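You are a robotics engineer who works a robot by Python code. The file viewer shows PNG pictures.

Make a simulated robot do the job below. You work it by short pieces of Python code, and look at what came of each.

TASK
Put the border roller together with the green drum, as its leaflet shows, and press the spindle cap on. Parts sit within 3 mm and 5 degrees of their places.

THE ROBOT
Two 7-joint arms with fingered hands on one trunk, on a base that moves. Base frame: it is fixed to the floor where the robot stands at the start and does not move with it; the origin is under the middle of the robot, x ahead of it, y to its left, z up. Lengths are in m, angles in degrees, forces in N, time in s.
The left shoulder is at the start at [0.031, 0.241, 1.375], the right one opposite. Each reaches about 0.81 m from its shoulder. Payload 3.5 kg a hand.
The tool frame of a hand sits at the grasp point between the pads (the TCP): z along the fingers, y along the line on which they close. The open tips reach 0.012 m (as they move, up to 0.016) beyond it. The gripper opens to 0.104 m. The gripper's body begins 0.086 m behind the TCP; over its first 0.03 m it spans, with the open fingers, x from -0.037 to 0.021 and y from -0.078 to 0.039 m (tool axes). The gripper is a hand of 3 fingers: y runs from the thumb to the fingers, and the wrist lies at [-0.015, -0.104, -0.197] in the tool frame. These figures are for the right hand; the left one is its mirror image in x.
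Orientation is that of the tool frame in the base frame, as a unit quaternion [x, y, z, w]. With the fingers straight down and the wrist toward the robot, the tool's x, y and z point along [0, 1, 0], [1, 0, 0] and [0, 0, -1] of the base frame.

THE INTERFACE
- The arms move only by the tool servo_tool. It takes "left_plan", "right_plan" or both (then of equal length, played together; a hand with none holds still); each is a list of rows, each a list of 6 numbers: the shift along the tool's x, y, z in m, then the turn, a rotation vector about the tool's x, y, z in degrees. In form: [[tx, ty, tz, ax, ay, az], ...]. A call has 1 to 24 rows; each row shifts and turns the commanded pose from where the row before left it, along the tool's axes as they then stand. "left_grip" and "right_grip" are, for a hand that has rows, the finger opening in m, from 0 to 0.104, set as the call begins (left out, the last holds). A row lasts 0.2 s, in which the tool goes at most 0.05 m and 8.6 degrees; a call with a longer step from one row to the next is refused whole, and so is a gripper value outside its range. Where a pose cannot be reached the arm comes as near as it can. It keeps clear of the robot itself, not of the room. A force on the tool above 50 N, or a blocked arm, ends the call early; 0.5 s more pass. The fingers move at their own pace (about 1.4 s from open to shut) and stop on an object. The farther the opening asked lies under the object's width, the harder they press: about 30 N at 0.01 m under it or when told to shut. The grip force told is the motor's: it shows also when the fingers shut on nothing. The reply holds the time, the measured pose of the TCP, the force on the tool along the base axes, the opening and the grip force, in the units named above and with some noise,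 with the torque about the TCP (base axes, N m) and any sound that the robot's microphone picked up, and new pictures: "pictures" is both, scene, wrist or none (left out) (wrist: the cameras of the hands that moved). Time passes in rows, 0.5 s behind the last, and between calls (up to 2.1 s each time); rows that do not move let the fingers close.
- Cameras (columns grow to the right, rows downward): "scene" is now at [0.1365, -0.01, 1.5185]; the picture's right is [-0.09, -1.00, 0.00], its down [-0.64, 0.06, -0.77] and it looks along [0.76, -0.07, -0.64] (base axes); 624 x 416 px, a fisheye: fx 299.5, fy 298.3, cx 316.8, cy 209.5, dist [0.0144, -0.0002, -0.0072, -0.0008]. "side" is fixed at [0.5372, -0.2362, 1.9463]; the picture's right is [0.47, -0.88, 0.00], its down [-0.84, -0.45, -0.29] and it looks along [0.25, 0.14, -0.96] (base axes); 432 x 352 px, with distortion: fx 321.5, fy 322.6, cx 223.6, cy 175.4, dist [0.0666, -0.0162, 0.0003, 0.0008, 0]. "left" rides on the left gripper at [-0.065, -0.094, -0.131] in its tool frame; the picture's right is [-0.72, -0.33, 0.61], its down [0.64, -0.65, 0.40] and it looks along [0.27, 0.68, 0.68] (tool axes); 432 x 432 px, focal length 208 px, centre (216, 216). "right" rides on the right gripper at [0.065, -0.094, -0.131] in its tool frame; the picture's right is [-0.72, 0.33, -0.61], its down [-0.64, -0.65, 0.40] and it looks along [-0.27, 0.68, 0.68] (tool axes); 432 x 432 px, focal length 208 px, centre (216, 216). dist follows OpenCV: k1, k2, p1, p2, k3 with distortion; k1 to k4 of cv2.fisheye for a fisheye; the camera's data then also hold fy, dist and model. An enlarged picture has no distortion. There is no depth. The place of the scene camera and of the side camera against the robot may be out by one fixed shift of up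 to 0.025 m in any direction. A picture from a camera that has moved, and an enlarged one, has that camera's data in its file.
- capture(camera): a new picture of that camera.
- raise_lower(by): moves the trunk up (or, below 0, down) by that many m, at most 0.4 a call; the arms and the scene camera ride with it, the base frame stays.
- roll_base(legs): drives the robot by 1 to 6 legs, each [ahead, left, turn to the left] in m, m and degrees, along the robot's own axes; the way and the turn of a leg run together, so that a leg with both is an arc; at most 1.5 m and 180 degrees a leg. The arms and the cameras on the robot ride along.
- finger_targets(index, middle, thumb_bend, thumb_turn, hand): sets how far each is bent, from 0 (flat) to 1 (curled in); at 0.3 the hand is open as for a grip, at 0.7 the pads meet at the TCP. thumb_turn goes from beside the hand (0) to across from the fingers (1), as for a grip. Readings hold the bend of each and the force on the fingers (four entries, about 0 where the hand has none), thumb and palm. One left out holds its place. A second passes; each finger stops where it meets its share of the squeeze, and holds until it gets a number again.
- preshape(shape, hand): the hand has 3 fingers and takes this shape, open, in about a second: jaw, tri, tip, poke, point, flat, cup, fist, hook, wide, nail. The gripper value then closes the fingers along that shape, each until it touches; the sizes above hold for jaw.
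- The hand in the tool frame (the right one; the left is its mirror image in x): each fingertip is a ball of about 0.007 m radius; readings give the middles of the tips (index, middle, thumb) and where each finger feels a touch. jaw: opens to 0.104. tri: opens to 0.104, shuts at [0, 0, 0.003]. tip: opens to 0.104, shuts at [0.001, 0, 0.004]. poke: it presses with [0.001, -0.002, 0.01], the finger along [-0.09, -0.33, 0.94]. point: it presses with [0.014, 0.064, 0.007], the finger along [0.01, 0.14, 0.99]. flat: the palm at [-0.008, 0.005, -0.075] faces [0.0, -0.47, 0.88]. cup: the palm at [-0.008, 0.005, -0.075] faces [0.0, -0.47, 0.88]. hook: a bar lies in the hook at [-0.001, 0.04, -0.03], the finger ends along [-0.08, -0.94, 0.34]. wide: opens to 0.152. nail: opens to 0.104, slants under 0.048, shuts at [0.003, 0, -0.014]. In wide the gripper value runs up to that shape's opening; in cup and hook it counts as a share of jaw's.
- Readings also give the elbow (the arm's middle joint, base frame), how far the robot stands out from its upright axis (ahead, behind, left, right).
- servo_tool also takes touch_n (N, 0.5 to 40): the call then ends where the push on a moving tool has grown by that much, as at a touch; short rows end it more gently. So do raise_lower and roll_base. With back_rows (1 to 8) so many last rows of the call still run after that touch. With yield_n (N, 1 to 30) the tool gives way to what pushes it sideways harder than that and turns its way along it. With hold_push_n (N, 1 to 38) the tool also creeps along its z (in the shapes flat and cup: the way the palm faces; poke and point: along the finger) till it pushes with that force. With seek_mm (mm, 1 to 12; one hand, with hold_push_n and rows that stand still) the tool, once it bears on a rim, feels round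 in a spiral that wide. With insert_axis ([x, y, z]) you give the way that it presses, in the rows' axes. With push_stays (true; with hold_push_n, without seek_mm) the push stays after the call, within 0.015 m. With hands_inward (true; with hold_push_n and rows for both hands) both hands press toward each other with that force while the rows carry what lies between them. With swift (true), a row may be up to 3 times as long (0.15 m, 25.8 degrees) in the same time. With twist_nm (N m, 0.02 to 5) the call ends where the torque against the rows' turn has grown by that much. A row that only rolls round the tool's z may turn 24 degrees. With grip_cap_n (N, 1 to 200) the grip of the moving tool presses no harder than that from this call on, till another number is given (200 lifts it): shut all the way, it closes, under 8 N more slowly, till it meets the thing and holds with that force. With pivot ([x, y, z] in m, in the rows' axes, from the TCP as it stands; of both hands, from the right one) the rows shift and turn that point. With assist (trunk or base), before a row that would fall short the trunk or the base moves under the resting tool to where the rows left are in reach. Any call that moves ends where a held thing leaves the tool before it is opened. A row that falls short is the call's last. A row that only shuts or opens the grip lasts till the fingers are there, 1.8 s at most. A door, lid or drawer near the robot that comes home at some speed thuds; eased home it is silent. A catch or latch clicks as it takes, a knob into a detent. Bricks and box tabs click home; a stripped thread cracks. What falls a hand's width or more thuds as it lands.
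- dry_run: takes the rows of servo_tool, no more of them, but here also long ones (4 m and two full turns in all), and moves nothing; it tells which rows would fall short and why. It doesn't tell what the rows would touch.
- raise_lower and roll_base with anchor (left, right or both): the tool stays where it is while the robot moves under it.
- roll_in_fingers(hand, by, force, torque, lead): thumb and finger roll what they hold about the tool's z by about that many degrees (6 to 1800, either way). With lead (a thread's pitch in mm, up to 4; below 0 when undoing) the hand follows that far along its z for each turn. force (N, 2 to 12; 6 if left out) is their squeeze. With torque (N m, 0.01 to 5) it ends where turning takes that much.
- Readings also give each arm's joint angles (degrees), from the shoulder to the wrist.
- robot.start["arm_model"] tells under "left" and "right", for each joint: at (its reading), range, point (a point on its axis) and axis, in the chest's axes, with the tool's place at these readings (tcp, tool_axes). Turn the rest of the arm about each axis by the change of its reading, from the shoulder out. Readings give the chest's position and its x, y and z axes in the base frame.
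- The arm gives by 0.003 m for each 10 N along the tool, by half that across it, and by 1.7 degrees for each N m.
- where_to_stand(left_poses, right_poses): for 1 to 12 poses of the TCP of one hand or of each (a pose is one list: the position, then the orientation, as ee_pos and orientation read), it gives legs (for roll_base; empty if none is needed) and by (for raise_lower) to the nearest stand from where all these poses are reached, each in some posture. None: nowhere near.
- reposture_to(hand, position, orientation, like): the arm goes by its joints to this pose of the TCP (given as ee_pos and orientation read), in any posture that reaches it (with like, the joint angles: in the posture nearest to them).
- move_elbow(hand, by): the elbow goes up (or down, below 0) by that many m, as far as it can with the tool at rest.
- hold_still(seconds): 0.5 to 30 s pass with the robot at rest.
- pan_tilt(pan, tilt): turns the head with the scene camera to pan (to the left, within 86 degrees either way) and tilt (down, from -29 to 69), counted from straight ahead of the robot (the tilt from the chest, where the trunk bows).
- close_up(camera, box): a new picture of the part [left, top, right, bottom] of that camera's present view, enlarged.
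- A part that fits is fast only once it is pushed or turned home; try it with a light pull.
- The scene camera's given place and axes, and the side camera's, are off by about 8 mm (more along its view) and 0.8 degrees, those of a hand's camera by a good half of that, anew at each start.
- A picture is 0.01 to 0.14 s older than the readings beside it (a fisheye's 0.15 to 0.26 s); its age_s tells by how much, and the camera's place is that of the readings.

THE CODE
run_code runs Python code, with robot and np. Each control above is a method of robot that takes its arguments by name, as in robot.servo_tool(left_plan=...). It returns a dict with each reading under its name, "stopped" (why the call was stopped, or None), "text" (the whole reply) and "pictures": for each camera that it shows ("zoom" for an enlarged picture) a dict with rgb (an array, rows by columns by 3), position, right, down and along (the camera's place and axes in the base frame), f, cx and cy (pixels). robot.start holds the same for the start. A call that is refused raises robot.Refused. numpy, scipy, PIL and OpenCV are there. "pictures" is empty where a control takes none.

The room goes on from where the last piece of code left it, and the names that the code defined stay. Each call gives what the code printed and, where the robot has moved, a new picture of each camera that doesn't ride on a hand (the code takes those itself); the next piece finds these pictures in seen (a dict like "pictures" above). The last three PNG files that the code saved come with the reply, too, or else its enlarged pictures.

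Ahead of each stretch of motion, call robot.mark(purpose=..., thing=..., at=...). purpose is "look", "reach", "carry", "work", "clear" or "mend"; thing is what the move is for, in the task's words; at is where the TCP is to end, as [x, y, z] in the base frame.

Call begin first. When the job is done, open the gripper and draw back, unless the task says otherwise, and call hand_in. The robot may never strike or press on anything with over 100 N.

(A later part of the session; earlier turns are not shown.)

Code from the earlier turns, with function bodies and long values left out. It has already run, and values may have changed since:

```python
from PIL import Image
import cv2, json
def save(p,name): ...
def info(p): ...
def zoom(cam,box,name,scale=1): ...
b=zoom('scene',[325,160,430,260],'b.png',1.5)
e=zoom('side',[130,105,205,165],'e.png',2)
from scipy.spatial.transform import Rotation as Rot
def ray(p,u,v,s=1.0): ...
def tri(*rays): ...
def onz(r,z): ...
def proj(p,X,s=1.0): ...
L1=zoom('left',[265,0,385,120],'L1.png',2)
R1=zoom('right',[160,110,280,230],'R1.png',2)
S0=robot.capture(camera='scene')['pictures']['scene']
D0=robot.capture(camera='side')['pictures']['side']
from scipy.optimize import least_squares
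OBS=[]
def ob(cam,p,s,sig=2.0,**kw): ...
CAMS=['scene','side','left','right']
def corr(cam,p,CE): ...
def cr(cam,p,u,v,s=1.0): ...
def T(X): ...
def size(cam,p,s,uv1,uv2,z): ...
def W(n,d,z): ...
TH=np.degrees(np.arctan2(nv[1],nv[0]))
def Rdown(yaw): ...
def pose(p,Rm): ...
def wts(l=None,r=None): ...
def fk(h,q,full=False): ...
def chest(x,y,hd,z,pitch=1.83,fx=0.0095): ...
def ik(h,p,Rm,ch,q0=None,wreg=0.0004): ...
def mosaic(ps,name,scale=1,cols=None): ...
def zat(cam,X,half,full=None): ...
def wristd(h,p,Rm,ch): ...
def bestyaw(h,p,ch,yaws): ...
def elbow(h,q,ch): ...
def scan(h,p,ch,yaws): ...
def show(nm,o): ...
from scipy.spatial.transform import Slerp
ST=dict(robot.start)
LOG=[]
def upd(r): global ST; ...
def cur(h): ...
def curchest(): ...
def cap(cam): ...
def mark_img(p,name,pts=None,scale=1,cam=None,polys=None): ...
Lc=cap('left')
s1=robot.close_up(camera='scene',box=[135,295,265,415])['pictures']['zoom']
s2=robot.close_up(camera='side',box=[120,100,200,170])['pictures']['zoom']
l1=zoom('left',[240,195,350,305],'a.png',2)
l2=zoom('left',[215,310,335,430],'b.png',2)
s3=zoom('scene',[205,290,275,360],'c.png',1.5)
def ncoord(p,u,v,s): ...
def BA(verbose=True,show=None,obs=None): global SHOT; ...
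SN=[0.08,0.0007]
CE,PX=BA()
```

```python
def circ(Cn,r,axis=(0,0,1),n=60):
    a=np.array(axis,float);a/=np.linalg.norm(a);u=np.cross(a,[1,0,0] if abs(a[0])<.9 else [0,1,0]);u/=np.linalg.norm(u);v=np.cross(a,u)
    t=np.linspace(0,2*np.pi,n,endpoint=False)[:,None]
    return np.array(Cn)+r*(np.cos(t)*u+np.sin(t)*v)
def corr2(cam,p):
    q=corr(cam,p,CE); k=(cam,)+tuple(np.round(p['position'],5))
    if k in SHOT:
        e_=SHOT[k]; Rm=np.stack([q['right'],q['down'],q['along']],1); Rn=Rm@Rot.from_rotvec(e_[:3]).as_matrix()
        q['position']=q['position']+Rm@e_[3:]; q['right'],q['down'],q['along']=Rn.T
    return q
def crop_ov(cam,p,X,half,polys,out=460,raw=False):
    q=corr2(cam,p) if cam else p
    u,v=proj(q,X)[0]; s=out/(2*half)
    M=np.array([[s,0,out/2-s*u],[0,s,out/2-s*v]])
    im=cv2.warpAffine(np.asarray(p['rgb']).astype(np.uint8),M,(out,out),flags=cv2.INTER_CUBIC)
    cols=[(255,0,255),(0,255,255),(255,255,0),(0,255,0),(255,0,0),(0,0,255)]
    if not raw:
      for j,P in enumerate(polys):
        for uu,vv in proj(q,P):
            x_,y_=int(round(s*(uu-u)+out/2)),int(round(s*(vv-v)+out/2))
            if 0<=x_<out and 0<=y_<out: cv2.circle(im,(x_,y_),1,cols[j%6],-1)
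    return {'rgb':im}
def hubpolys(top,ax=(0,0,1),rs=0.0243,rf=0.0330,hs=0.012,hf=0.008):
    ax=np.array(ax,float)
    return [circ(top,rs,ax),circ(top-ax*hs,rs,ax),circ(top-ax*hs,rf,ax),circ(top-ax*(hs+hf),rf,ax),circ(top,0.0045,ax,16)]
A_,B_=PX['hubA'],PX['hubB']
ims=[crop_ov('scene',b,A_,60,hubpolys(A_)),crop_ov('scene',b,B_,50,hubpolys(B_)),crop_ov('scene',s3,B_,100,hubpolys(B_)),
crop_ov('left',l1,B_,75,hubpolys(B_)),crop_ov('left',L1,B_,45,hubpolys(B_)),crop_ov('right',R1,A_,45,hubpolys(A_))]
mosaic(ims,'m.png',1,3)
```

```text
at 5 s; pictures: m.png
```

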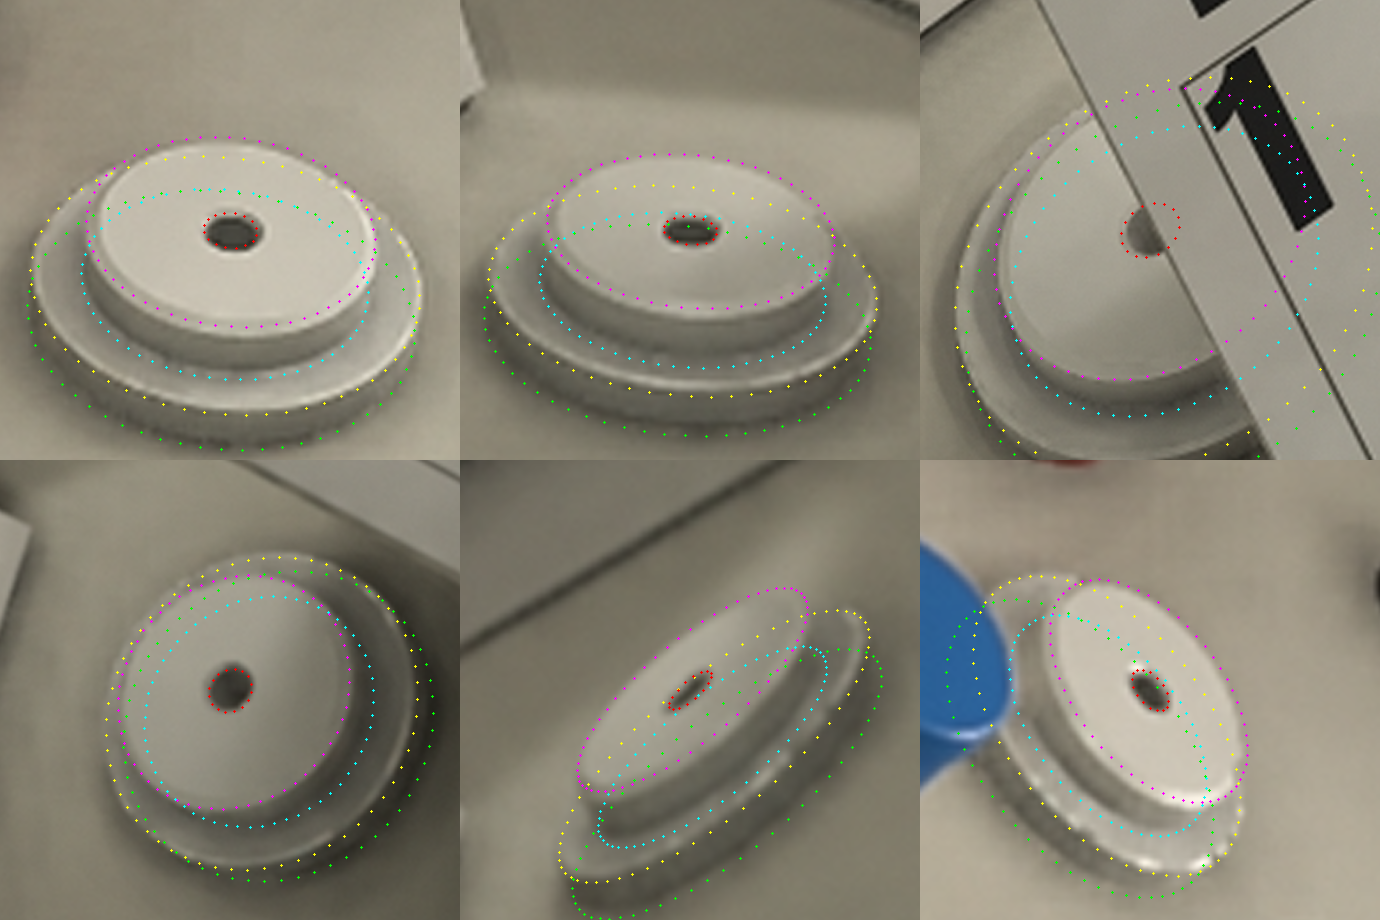

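```python
def dense(p0,R0,wps,blend=0.05):
    P=[np.array(p0,float)]+[np.array(w[0],float) for w in wps]; Rs=[R0]+[w[1] for w in wps]
    L=[max(np.linalg.norm(P[i+1]-P[i]),0.2*Rot.from_matrix(Rs[i].T@Rs[i+1]).magnitude(),1e-6) for i in range(len(wps))]
    S=np.concatenate([[0],np.cumsum(L)]); s=np.linspace(0,S[-1],600)
    pos=np.stack([np.interp(s,S,np.array(P)[:,k]) for k in range(3)],1)
    Q=Slerp(S,Rot.from_matrix(np.array(Rs)))(np.clip(s,0,S[-1])).as_quat()
    for i in range(1,len(Q)):
        if Q[i]@Q[i-1]<0: Q[i]=-Q[i]
    if len(wps)>1 and blend>0:
        w=int(blend/S[-1]*600); X=np.hstack([pos,Q]); Y=X.copy()
        for i in range(600):
            k=min(w,i,599-i)
            if k>0:
                ww=1-np.abs(np.arange(-k,k+1))/(k+1); Y[i]=(X[i-k:i+k+1]*ww[:,None]).sum(0)/ww.sum()
        pos,Q=Y[:,:3],Y[:,3:]
    return pos,Rot.from_quat(Q)
def sample(pos,Rs,v=0.035,w=7.0,n=None,ease=True):
    dp=np.linalg.norm(np.diff(pos,axis=0),axis=1); da=np.degrees((Rs[:-1].inv()*Rs[1:]).magnitude())
    c=np.concatenate([[0],np.cumsum(np.maximum(np.maximum(dp/v,da/w),1e-9))])
    if n is None: n=max(1,int(np.ceil(c[-1]+(1.6 if ease and c[-1]>1.5 else 0))))
    wt=np.ones(n)
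    if ease and n>=5: wt[0]=wt[-1]=0.4; wt[1]=wt[-2]=0.8
    elif ease and n>=3: wt[0]=wt[-1]=0.6
    u=np.cumsum(wt)/wt.sum()*c[-1]; u[-1]=c[-1]
    idx=np.interp(u,c,np.arange(len(c)))
    pp=np.stack([np.interp(idx,np.arange(len(c)),pos[:,k]) for k in range(3)],1)
    rr=Slerp(np.arange(len(c)),Rs)(np.clip(idx,0,len(c)-1)).as_matrix()
    return list(zip(pp,rr))
def torows(p0,R0,poses):
    rows=[];p,Rm=p0,R0
    for p1,R1 in poses:
        rows.append([float(x) for x in np.concatenate([Rm.T@(p1-p),np.degrees(Rot.from_matrix(Rm.T@R1).as_rotvec())])]); p,Rm=p1,R1
    return rows
def plan(h,wps,v=0.035,w=7.0,n=None,blend=0.05,start=None,ease=True):
    p0,R0=start or cur(h); poses=sample(*dense(p0,R0,wps,blend),v=v,w=w,n=n,ease=ease)
    return torows(p0,R0,poses),poses
def status(r,hs=('left','right')):
    print('t',r.get('t'),'stopped',r['stopped'])
    for h in hs:
        p,Rm=cur(h)
        print(h,p,'T',T(p),'z',Rm[:,2],'yaw %.1f'%np.degrees(np.arctan2(Rm[1,1],Rm[0,1])),'F',r.get(h+'_ft_force'),'M',r.get(h+'_torque'),'w',r.get(h+'_width'),'g',r.get(h+'_gripper_force'))
        print('   q',r.get(h+'_joint angles'),'elbow',T(r[h+'_elbow']),'ff',r.get(h+'_finger forces'),'tips',r.get(h+'_fingertips'))
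    print('chest',r.get('chest position'))
    known=set(robot.start.keys())
    for k,v in r.items():
        if k not in known: print(k,v)
Rg=Rdown(TH-90)
B_=PX['hubB']
rows,poses=plan('left',[(W(0.69,1.055,1.10),Rg),(np.array([B_[0],B_[1],0.975]),Rg)])
print(len(rows)); 
for p,Rm in poses: print(T(p),round(np.degrees(np.arctan2(Rm[1,1],Rm[0,1]))), 'cam',T(p+Rm@[-0.065,-0.094,-0.131]),'fing',T(p+Rm@[0,0.07,0.012]))
print(robot.dry_run(left_plan=rows)['text'])
```

```text
12
[0.569  0.9818 1.1115] -2 cam [0.4557 0.9673 1.2425] fing [0.6211 1.0286 1.0995]
[0.5831 0.9903 1.1102] -8 cam [0.4717 0.9648 1.2412] fing [0.6303 1.042  1.0982]
[0.6007 1.001  1.1085] -15 cam [0.4933 0.9621 1.2395] fing [0.6413 1.058  1.0965]
[0.6184 1.0117 1.1068] -22 cam [0.5164 0.96   1.2378] fing [0.6517 1.0732 1.0948]
[0.636  1.0223 1.1051] -29 cam [0.5411 0.9586 1.2361] fing [0.6616 1.0875 1.0931]
[0.6536 1.033  1.1035] -36 cam [0.5672 0.9582 1.2345] fing [0.6711 1.1008 1.0915]
[0.6712 1.0438 1.1007] -43 cam [0.5946 0.9591 1.2317] fing [0.6803 1.1132 1.0887]
[0.6879 1.0566 1.0842] -49 cam [0.6213 0.9637 1.2152] fing [0.6891 1.1266 1.0722]
[0.6912 1.0647 1.0505] -50 cam [0.6262 0.9707 1.1815] fing [0.6912 1.1347 1.0385]
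[0.6921 1.0714 1.0162] -50 cam [0.6271 0.9774 1.1472] fing [0.6921 1.1414 1.0042]
[0.6928 1.0767 0.9887] -50 cam [0.6278 0.9827 1.1197] fing [0.6928 1.1467 0.9767]
[0.6931 1.0794 0.975 ] -50 cam [0.6281 0.9854 1.106 ] fing [0.6931 1.1494 0.963 ]
every row is in reach
left fingertips at the last pose, as now bent (base frame): [[1.257, -0.435, 0.971], [1.27, -0.425, 0.97], [1.186, -0.341, 0.972]]
at 5 s; pictures: scene, side
```

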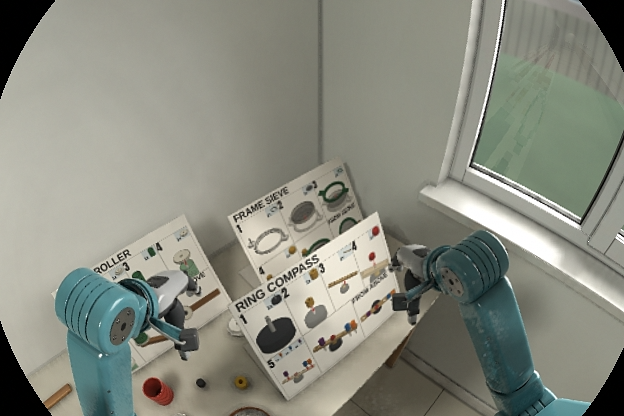

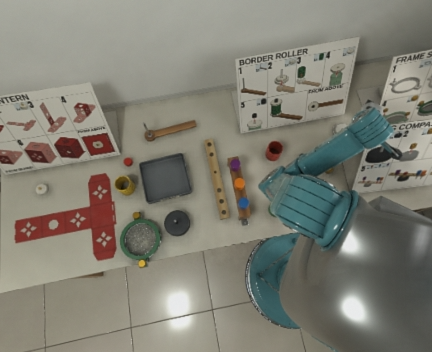

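```python
robot.mark(purpose='reach',thing='lower end disc of the border roller',at=[float(B_[0]),float(B_[1]),0.805])
r=upd(robot.servo_tool(left_plan=rows,left_grip=0.062)); status(r,['left'])
Lc=cap('left'); mark_img(Lc,'a.png',PX,2,'left')
l3=zat('left',B_,45,Lc); mark_img(l3,'b.png',PX,2,'left')
```

```text
t 7.5 stopped None
left [ 1.225  -0.3862  0.9734] T [0.695  1.0801 0.9734] z [-0.0026  0.0012 -1.    ] yaw -50.4 F [-0.2, 0.0, 0.1] M [-0.02, -0.03, 0.0] w 0.0624 g 0.0
   q [34.0, 14.7, -16.7, 73.9, 45.0, -73.0, -40.5] elbow [0.5249 0.766  1.1402] ff [0.0, 0.0, 0.0, 0.0, 0.0, 0.1] tips [[-0.0071, 0.0387, 0.0043], [0.0113, 0.0374, 0.0039], [0.0001, -0.0392, 0.0038]]
chest [0.6987, -0.5643, 1.3755]
left joints allow a turn about the tool's z of [50.0, -90.0]
at 8 s; pictures: scene, side, a.png, b.png
```

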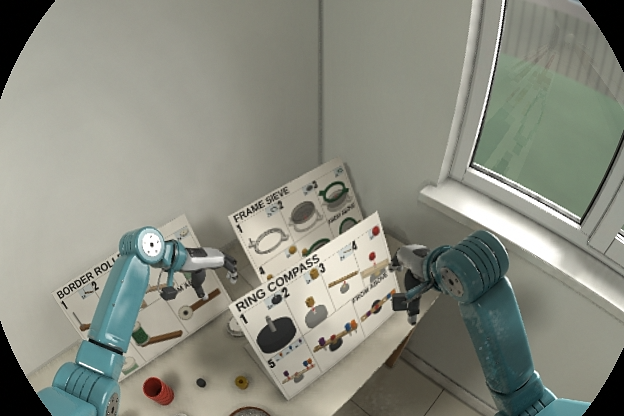

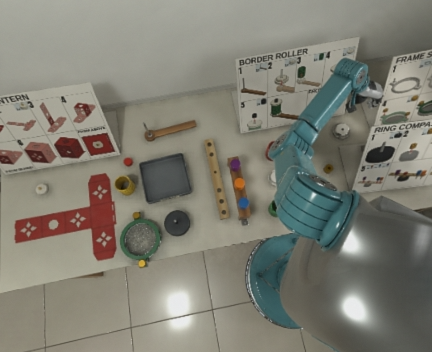

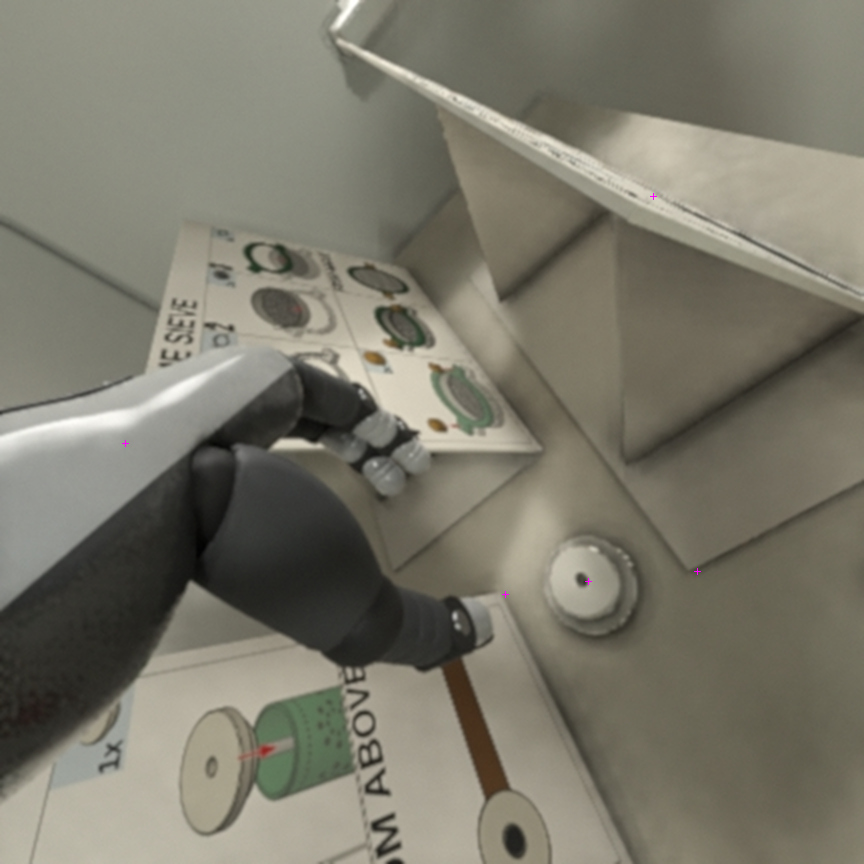

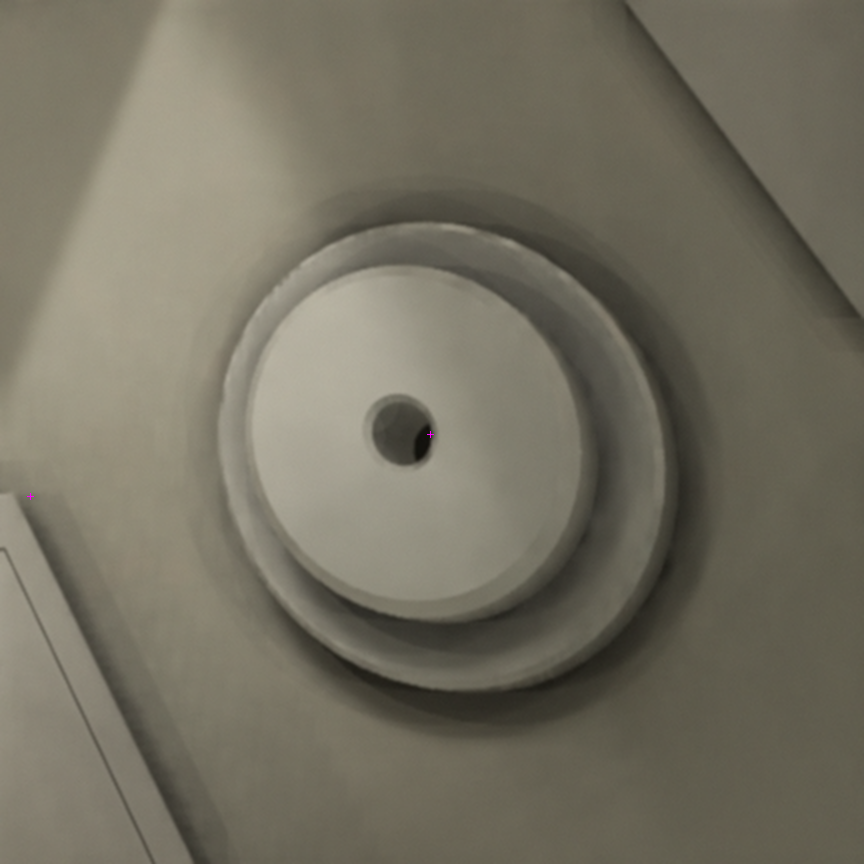

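```python
ob('left',l3,2,hubB=(400,430),lb2=(13,492))
ob('left',Lc,2,sig=1.5,lc1=(691,571))
CE,PX=BA(show=['hubB','lb2','lc1'])
r=upd(robot.raise_lower(by=-0.10)); status(r); print(r['chest axes'])
Lc=cap('left'); mark_img(Lc,'a.png',PX,2,'left')
l4=zat('left',PX['hubB'],55,Lc); mark_img(l4,'b.png',PX,2,'left')
```

```text
scene [ 0.1728 -0.0196  0.9883] [ 0.0011 -0.     -0.0011] sd [0.16 0.15 0.15] [0.0033 0.0034 0.0051]
side [ 0.0205 -0.1728 -0.1748] [-0.     -0.0005 -0.0013] sd [0.24 0.19 0.12] [0.0034 0.0036 0.0049]
left [0.0583 0.1989 0.3395] [ 0.0051 -0.0032  0.0017] sd [0.12 0.18 0.12] [0.002  0.0016 0.0023]
right [-0.1841 -0.0114 -0.0296] [-0.0001 -0.0018 -0.0032] sd [0.17 0.14 0.17] [0.0018 0.0019 0.0024]
shift [ 0.0005 -0.0075  0.0057]
hubB [ 1.2256 -0.3895  0.7992] [0.0015 0.0016 0.0034] [0.6933 1.0831 0.7992]
lb2 [ 1.2952 -0.3717  0.7861] [0.0019 0.0016 0.0036] [0.7583 1.1138 0.7861]
lc1 [ 1.1631 -0.4068  0.7821] [0.0015 0.0016 0.0033] [0.6343 1.0564 0.7821]
rms 0.4862468897679587 cost 29.14133655702501 [('scene', 'fstl', array([-0.6, -2.5]))]
shot rms 0.2801187270675875
t 9.3 stopped None
left [ 1.2253 -0.3857  0.8768] T [0.6956 1.0799 0.8768] z [ 0.0012  0.0026 -1.    ] yaw -50.4 F [-0.2, -0.2, 0.3] M [0.0, -0.01, -0.02] w 0.0624 g 0.1
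   q [34.9, 20.2, -22.9, 79.3, 49.2, -70.3, -35.0] elbow [0.5438 0.7503 1.0406] ff [0.1, 0.1, 0.1, 0.0, 0.0, 0.0] tips [[-0.0071, 0.0387, 0.0043], [0.0113, 0.0374, 0.0039], [0.0001, -0.0392, 0.0038]]
right [ 1.1119 -0.7598  0.9723] T [0.3692 1.2951 0.9723] z [ 0.0042  0.0014 -1.    ] yaw 0.6 F [-0.8, 0.6, -0.4] M [-0.02, 0.01, 0.02] w 0.1036 g 0.1
   q [14.5, 15.9, -14.9, 131.2, 7.0, -100.8, 21.9] elbow [0.0656 1.1959 0.9944] ff [0.0, 0.0, 0.0, 0.0, 0.0, 0.0] tips [[0.0061, 0.0576, 0.0037], [-0.0104, 0.0587, 0.0035], [0.0004, -0.0587, 0.0018]]
chest [0.7129, -0.5649, 1.2791]
[[0.997, 0.0094, -0.0768], [-0.0094, 1.0, 0.0001], [0.0768, 0.0006, 0.997]]
at 9 s; pictures: scene, side, a.png, b.png
```

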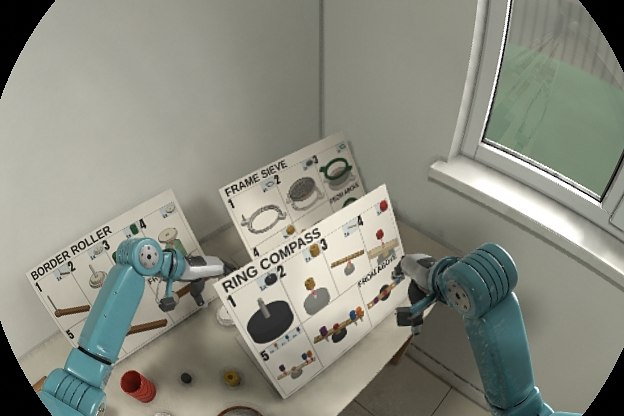

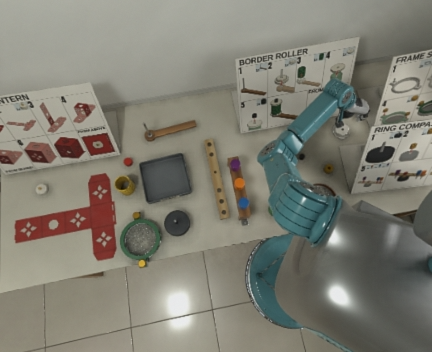

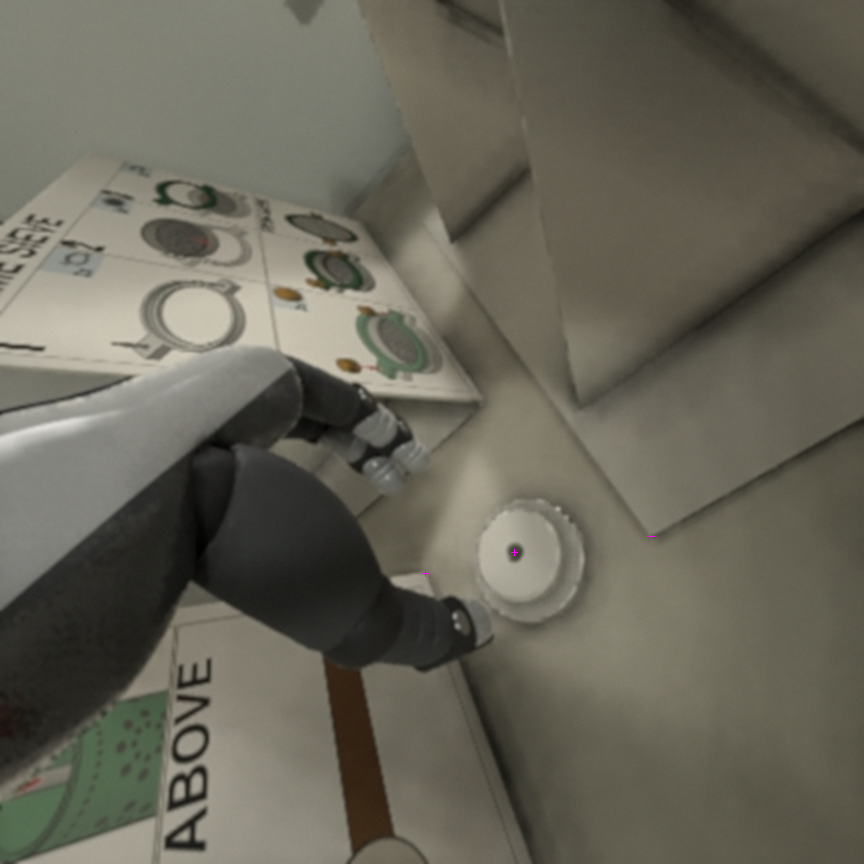

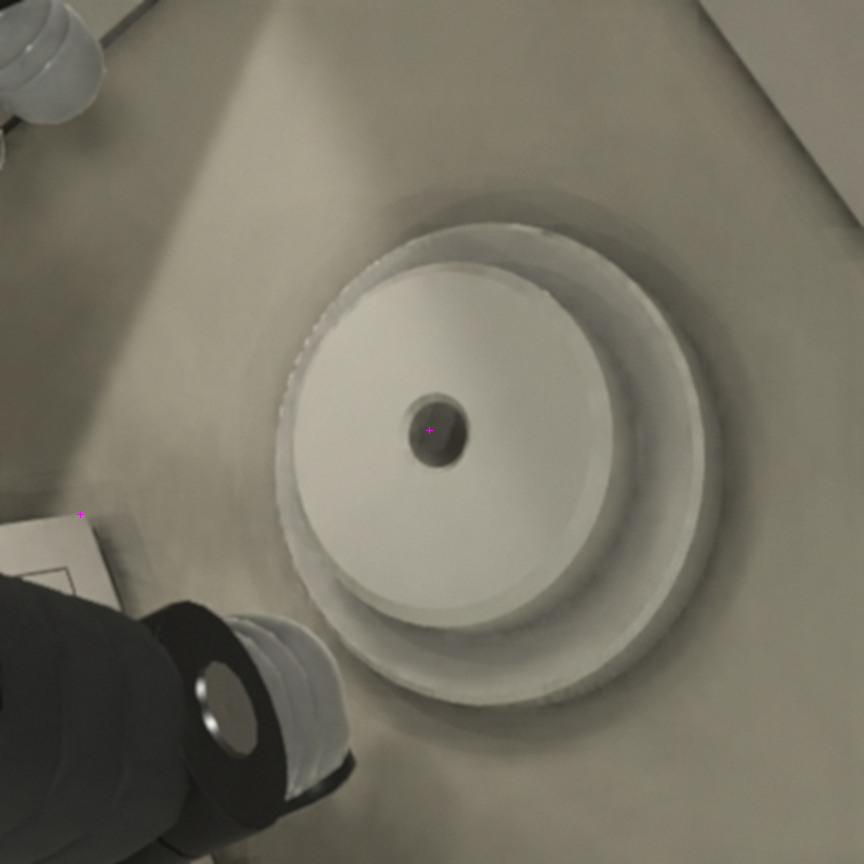

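```python
ob('left',l4,2,hubB=(436,431),lb2=(84,513))
ob('left',Lc,2,sig=1.5,lc1=(653,537))
CE,PX=BA(show=['hubB','lb2','lc1','sp_top'])
B_=PX['hubB']
tgt=B_-Rg@[0.0015,0,0]; tgt[2]=0.816
rows,poses=plan('left',[(tgt,Rg)],v=0.02)
r=upd(robot.servo_tool(left_plan=rows,left_grip=0.054)); status(r,['left'])
Lc=cap('left')
l5=zat('left',PX['hubB'],65,Lc); mark_img(l5,'b.png',PX,2,'left')
```

```text
scene [ 0.1471 -0.0048  0.9697] [ 0.001  -0.     -0.0012] sd [0.15 0.15 0.15] [0.0033 0.0034 0.0051]
side [-0.0027 -0.1726 -0.1772] [-0.     -0.0005 -0.0011] sd [0.24 0.18 0.12] [0.0034 0.0036 0.0049]
left [0.0423 0.2344 0.3259] [ 0.0047 -0.003   0.0017] sd [0.11 0.17 0.12] [0.0019 0.0015 0.0023]
right [-0.1984 -0.0179 -0.0467] [-0.0003 -0.0019 -0.0033] sd [0.16 0.14 0.16] [0.0018 0.0018 0.0024]
shift [ 0.0006 -0.007   0.0058]
hubB [ 1.2254 -0.3893  0.799 ] [0.0014 0.0015 0.0032] [0.6934 1.0827 0.799 ]
lb2 [ 1.295  -0.3715  0.786 ] [0.0017 0.0015 0.0034] [0.7583 1.1136 0.786 ]
lc1 [ 1.1628 -0.4064  0.7818] [0.0013 0.0015 0.0031] [0.6343 1.0559 0.7818]
sp_top [0.8505 0.2569 0.8971] [0.0023 0.0018 0.0033] [0.8182 0.3462 0.8971]
rms 0.48349161129826684 cost 29.700396766429083 [('scene', 'fstl', array([-0.6, -2.4]))]
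shot rms 0.29315530872604006
t 10.8 stopped None
left [ 1.2231 -0.3928  0.8129] T [0.6894 1.084  0.8129] z [-0.0026  0.0012 -1.    ] yaw -50.4 F [0.4, 0.2, 0.2] M [0.0, -0.03, 0.01] w 0.0529 g 0.0
   q [33.4, 17.1, -24.1, 68.7, 49.4, -61.4, -42.1] elbow [0.5313 0.7611 1.0363] ff [0.1, 0.0, 0.0, 0.0, 0.0, 0.0] tips [[-0.0055, 0.034, 0.0041], [0.0108, 0.0349, 0.0031], [0.0001, -0.0354, 0.0034]]
chest [0.7132, -0.5648, 1.2789]
left joints allow a turn about the tool's z of [40.0, -90.0]
at 11 s; pictures: scene, side, b.png
```

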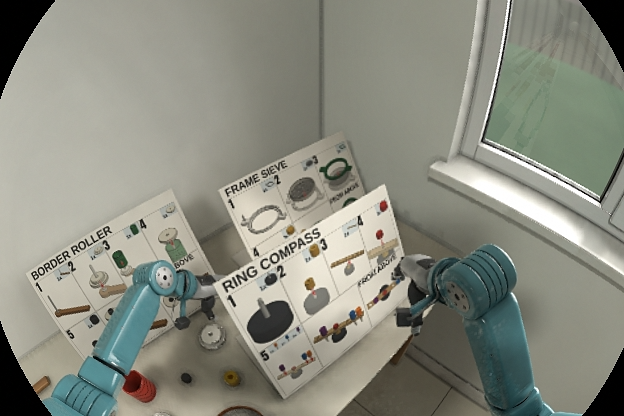

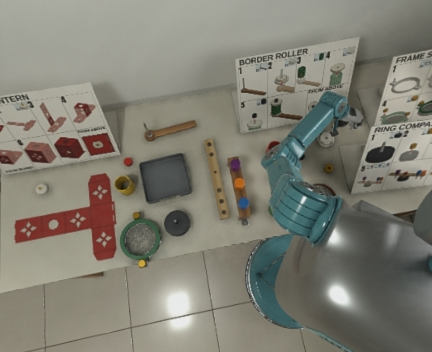

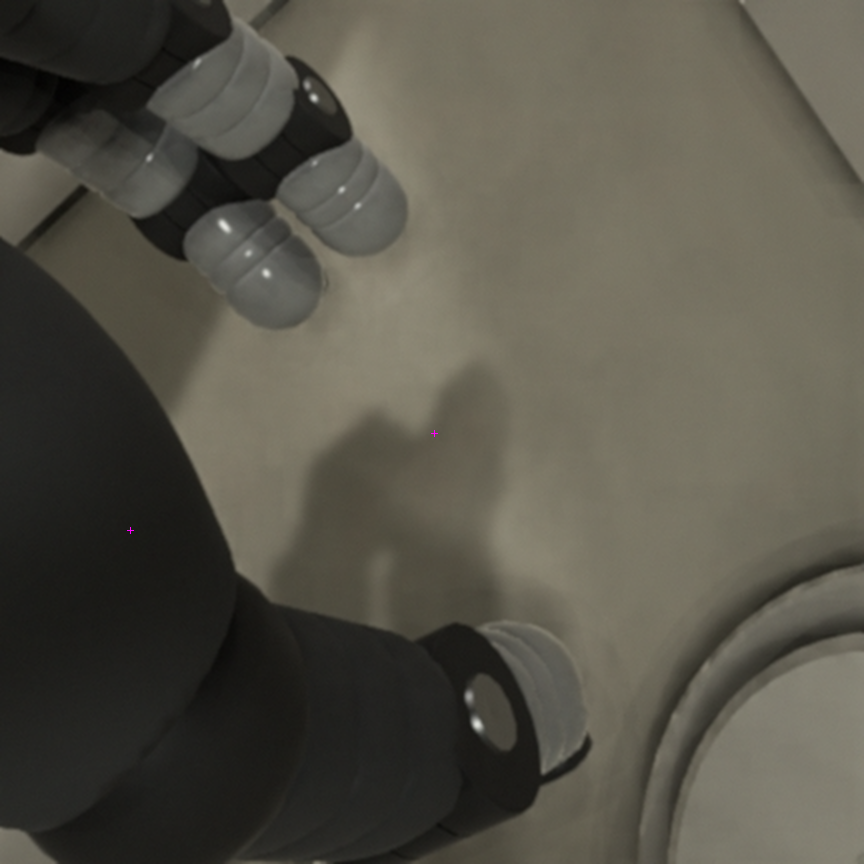

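```python
print(LOG[-1]['text'])
mark_img(Lc,'a.png',PX,2,'left')
S2=cap('scene'); s4=robot.close_up(camera='scene',box=[160,285,260,385])['pictures']['zoom']; mark_img(s4,'b.png',PX,1.5,'scene')
s5=robot.close_up(camera='side',box=[300,100,372,172])['pictures']['zoom']; mark_img(s5,'c.png',PX,2,'side')
print(rows)
```

```text
t: 10.8
left_ee_pos: [1.2231, -0.3928, 0.8129]
left_orientation: [0.941, 0.339, -0.001, -0.001]
left_ft_force: [0.4, 0.2, 0.2]
left_torque: [0.0, -0.03, 0.01]
left_width: 0.0529
left_gripper_force: 0.0
left_shape: jaw
left_bend: [0.49, 0.49, 0.5, 1.0]
left_finger forces: [0.1, 0.0, 0.0, 0.0, 0.0, 0.0]
left_fingertips: [[-0.0055, 0.034, 0.0041], [0.0108, 0.0349, 0.0031], [0.0001, -0.0354, 0.0034]]
left_joint angles: [33.4, 17.1, -24.1, 68.7, 49.4, -61.4, -42.1]
left_elbow: [0.8951, -0.2456, 1.0363]
right_ee_pos: [1.1111, -0.7604, 0.9723]
right_orientation: [0.703, 0.711, 0.001, 0.0]
right_ft_force: [-0.2, -0.3, 0.2]
right_torque: [-0.04, 0.02, 0.0]
right_width: 0.1036
right_gripper_force: 0.1
right_shape: jaw
right_bend: [0.3, 0.3, 0.3, 0.97]
right_finger forces: [0.0, 0.0, 0.1, 0.0, 0.0, 0.0]
right_fingertips: [[0.0061, 0.0576, 0.0037], [-0.0104, 0.0587, 0.0035], [0.0004, -0.0587, 0.0018]]
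right_joint angles: [14.4, 15.9, -14.9, 131.2, 7.0, -100.7, 21.9]
right_elbow: [0.8155, -0.8807, 0.9923]
left joints allow a turn about the tool's z of: [40.0, -90.0]
trunk travel left (down, up): [-0.37, 0.384]
robot x, y, heading: [0.6874, -0.5624, 0.4]
stands out: [0.596, 0.24, 0.387, 0.379]
chest position: [0.7132, -0.5648, 1.2789]
chest axes: [[0.997, 0.0094, -0.0771], [-0.0094, 1.0, 0.0], [0.0771, 0.0007, 0.997]]
head pan, tilt: [-5.1, 40.1]
[[-0.0004573644704040678, 0.0003357077960433168, 0.007151395361330788, -0.008094801034561203, -0.017257517271855104, -0.013840036709215964], [-0.0009105827899907624, 0.0006691743985012234, 0.014303160314967676, -0.016189602069122445, -0.03451503454371024, -0.02768007341841736], [-0.0011278606650438072, 0.0008308685752357015, 0.0178798685038028, -0.020237002586403024, -0.0431437931796378, -0.034600091773034476], [-0.0008919170487171542, 0.0006591007828110891, 0.014304804106487878, -0.016189602069121883, -0.034515034543709036, -0.027680073418422872], [-0.00044180847010095574, 0.00032731490050357133, 0.0071527622516638955, -0.008094801034560943, -0.017257517271854518, -0.013840036709203115]]
at 11 s; pictures: a.png, b.png, c.png
```

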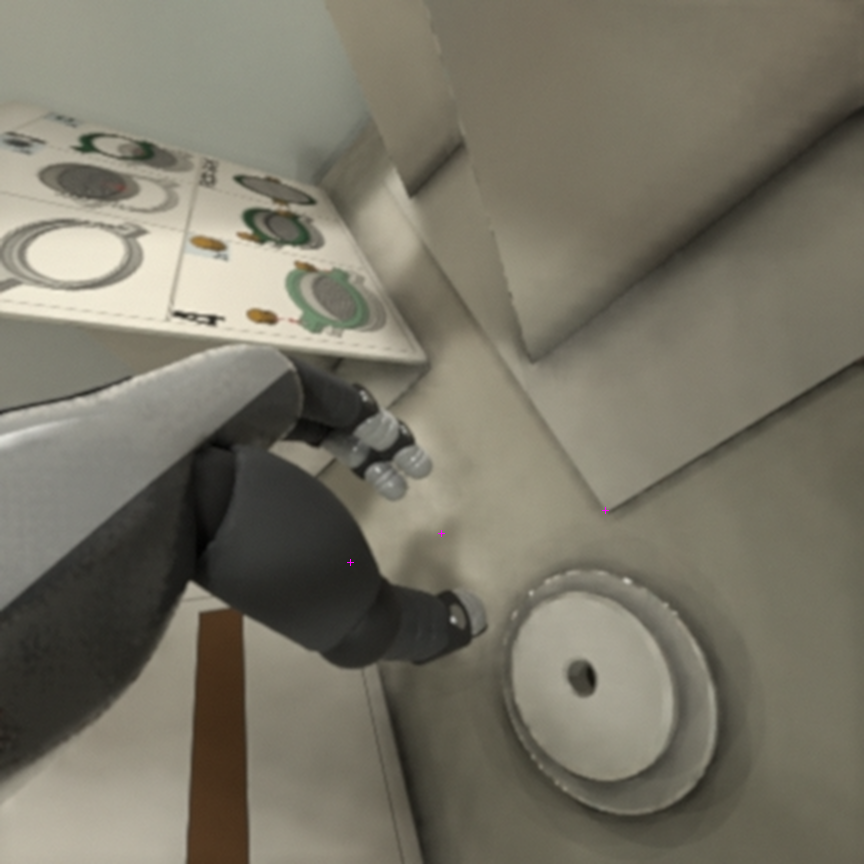

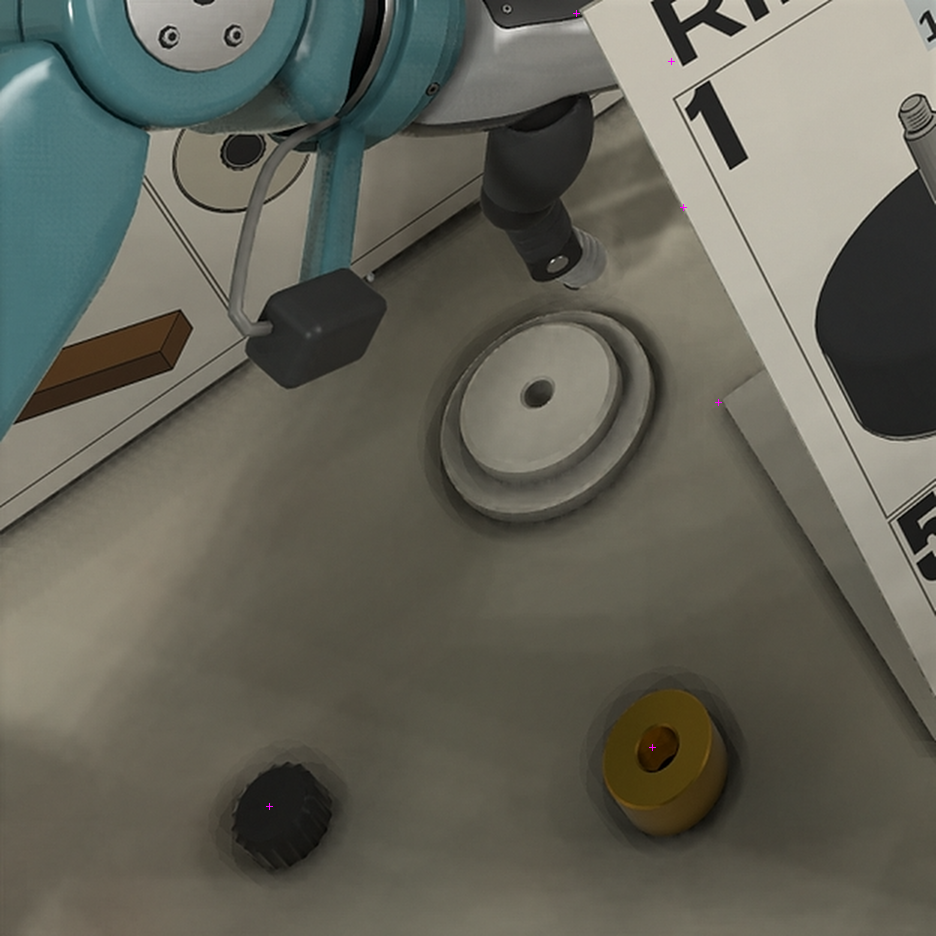

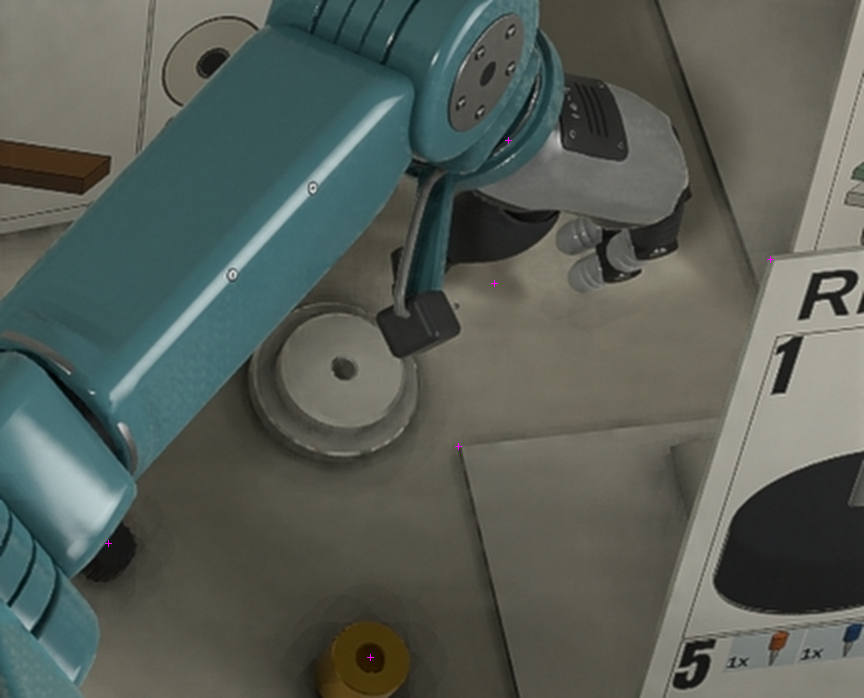

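```python
l6=robot.close_up(camera='left',box=[245,275,375,415])['pictures']['zoom']; mark_img(l6,'a.png',None,2,'left')
ob('scene',s4,1.5,hubB2=(537,393),lc1=(723,403),brass=(657,747),rctl=(582,13))
ob('side',s5,2,hubB2=(344,368),lc1=(460,447),brass=(370,657),rctl=(772,259))
ob('left',Lc,2,sig=1.2,hubB2=(581,678),lc1=(608,511))
CE,PX=BA(show=['hubB','hubB2','lc1','sp_top','cap'])
B2=PX['hubB2']
hp=lambda X:hubpolys(X,rs=0.024,rf=0.033,hs=0.0105,hf=0.008)
mosaic([crop_ov('left',l6,B2,230,hp(B2),out=690),crop_ov('scene',s4,B2,100,hp(B2),out=690)],'m.png')
```

```text
scene [0.1153 0.0243 0.9411] [ 0.0007 -0.0001 -0.0013] sd [0.14 0.15 0.15] [0.0033 0.0033 0.0049]
side [-0.0361 -0.1701 -0.1878] [ 0.0002 -0.0004 -0.0009] sd [0.2  0.17 0.1 ] [0.0034 0.0033 0.0047]
left [0.0257 0.2991 0.317 ] [ 0.0042 -0.003   0.0023] sd [0.1  0.16 0.11] [0.0018 0.0015 0.0022]
right [-0.23   -0.0179 -0.0679] [-0.0005 -0.0023 -0.0033] sd [0.16 0.13 0.16] [0.0018 0.0018 0.0024]
shift [ 0.0012 -0.0062  0.0059]
cap [ 1.0526 -0.3001  0.7961] [0.0014 0.0015 0.003 ] [0.6175 0.9037 0.7961]
hubB [ 1.2256 -0.3892  0.7985] [0.0013 0.0014 0.003 ] [0.6936 1.0828 0.7985]
hubB2 [ 1.1622 -0.3506  0.8004] [0.0016 0.0015 0.0038] [0.6695 1.0127 0.8004]
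lc1 [ 1.1629 -0.4064  0.7815] [0.0012 0.0014 0.0029] [0.6344 1.056  0.7815]
sp_top [0.8505 0.2572 0.8967] [0.0022 0.0017 0.0033] [0.8184 0.346  0.8967]
rms 0.4671568729797908 cost 31.21322919173215 [('scene', 'fstl', array([-0.6, -2.5]))]
shot rms 0.31197402390266654
at 11 s; pictures: a.png, m.png
```

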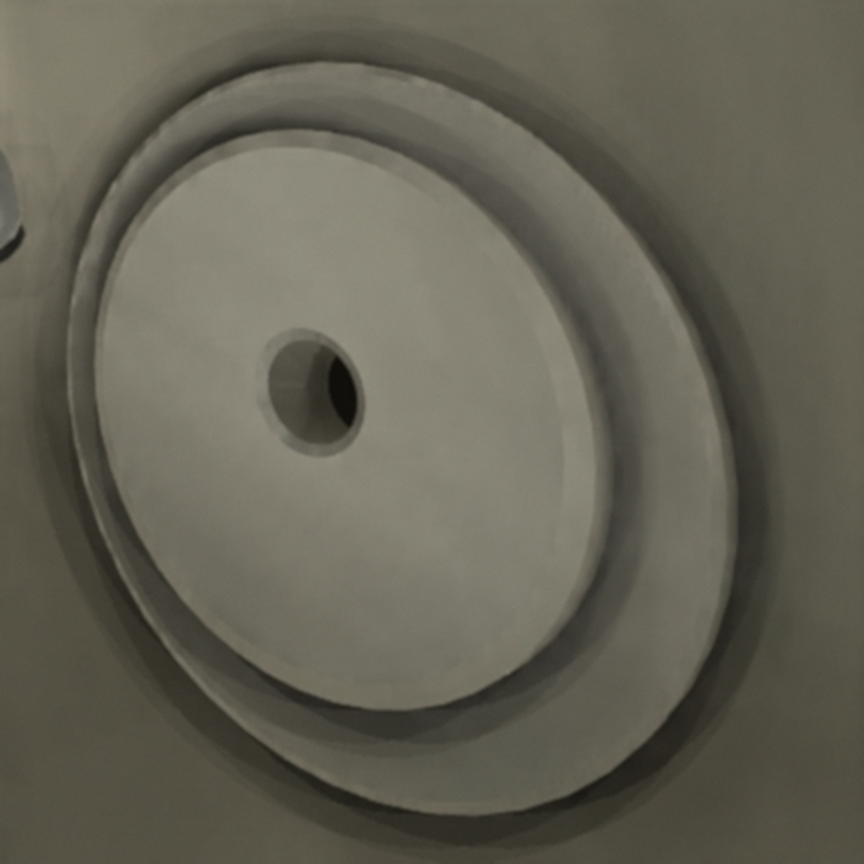

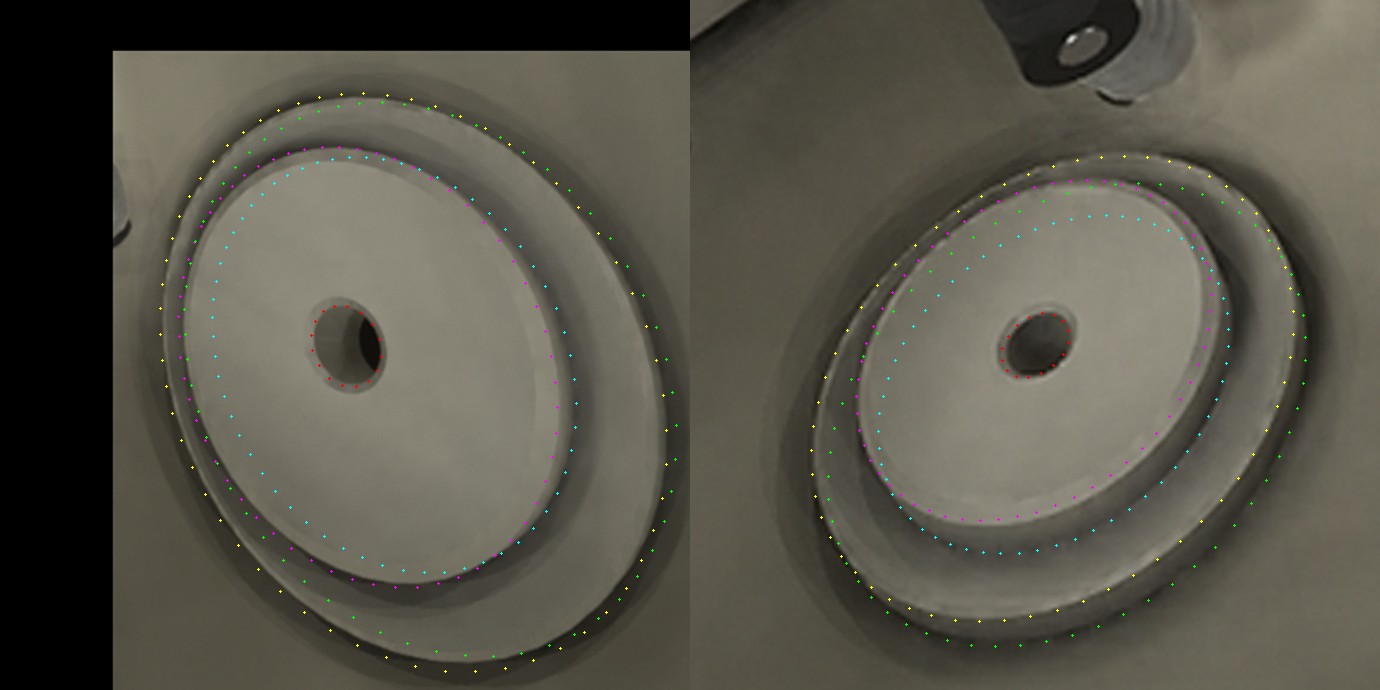

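```python
def camT(p): return np.array(p['position'],float),Rot.from_matrix(np.stack([p['right'],p['down'],p['along']],1)).as_matrix()
MOUNT={'left':[],'right':[]}
def addmount(h,pic,rd):
    p=np.array(rd[h+'_ee_pos']);Rm=Rot.from_quat(rd[h+'_orientation']).as_matrix(); cp,cR=camT(pic)
    MOUNT[h].append(np.concatenate([Rm.T@(cp-p),Rot.from_matrix(Rm.T@cR).as_rotvec()]))
addmount('left',robot.start['pictures']['left'],robot.start); addmount('right',robot.start['pictures']['right'],robot.start)
addmount('left',l1,LOG[0]); addmount('left',l3,LOG[1]); addmount('left',l4,LOG[2]); addmount('left',l5,LOG[3]); addmount('right',cap('right'),LOG[3])
print(np.array(MOUNT['left']));print(np.array(MOUNT['right']))
def toolof(h,pic):
    m=np.mean(MOUNT[h],0); cp,cR=camT(pic); Rm=cR@Rot.from_rotvec(m[3:]).as_matrix().T
    return cp-Rm@m[:3],Rm
def balls(h,pic,tips,r=0.007):
    p,Rm=toolof(h,pic); out=[]
    for t in tips:
        X=p+Rm@np.array(t); out.append(circ(X,r,X-np.array(pic['position']),30))
    return out
mark_img(l5,'a.png',None,2.5,'left',polys=balls('left',l5,ST['left_fingertips']))
```

```text
[[-0.0643 -0.092  -0.1321 -0.6787 -0.8351 -2.346 ]
 [-0.0629 -0.0938 -0.1309 -0.6778 -0.8394 -2.3437]
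 [-0.0651 -0.0946 -0.1308 -0.6813 -0.8373 -2.3441]
 [-0.066  -0.0947 -0.1291 -0.677  -0.8389 -2.3441]
 [-0.0639 -0.0963 -0.1304 -0.6782 -0.8386 -2.3425]]
[[ 0.0632 -0.0938 -0.1289 -0.6794  0.837   2.3436]
 [ 0.0649 -0.0914 -0.1307 -0.6803  0.8336  2.347 ]]
at 11 s; pictures: a.png
```

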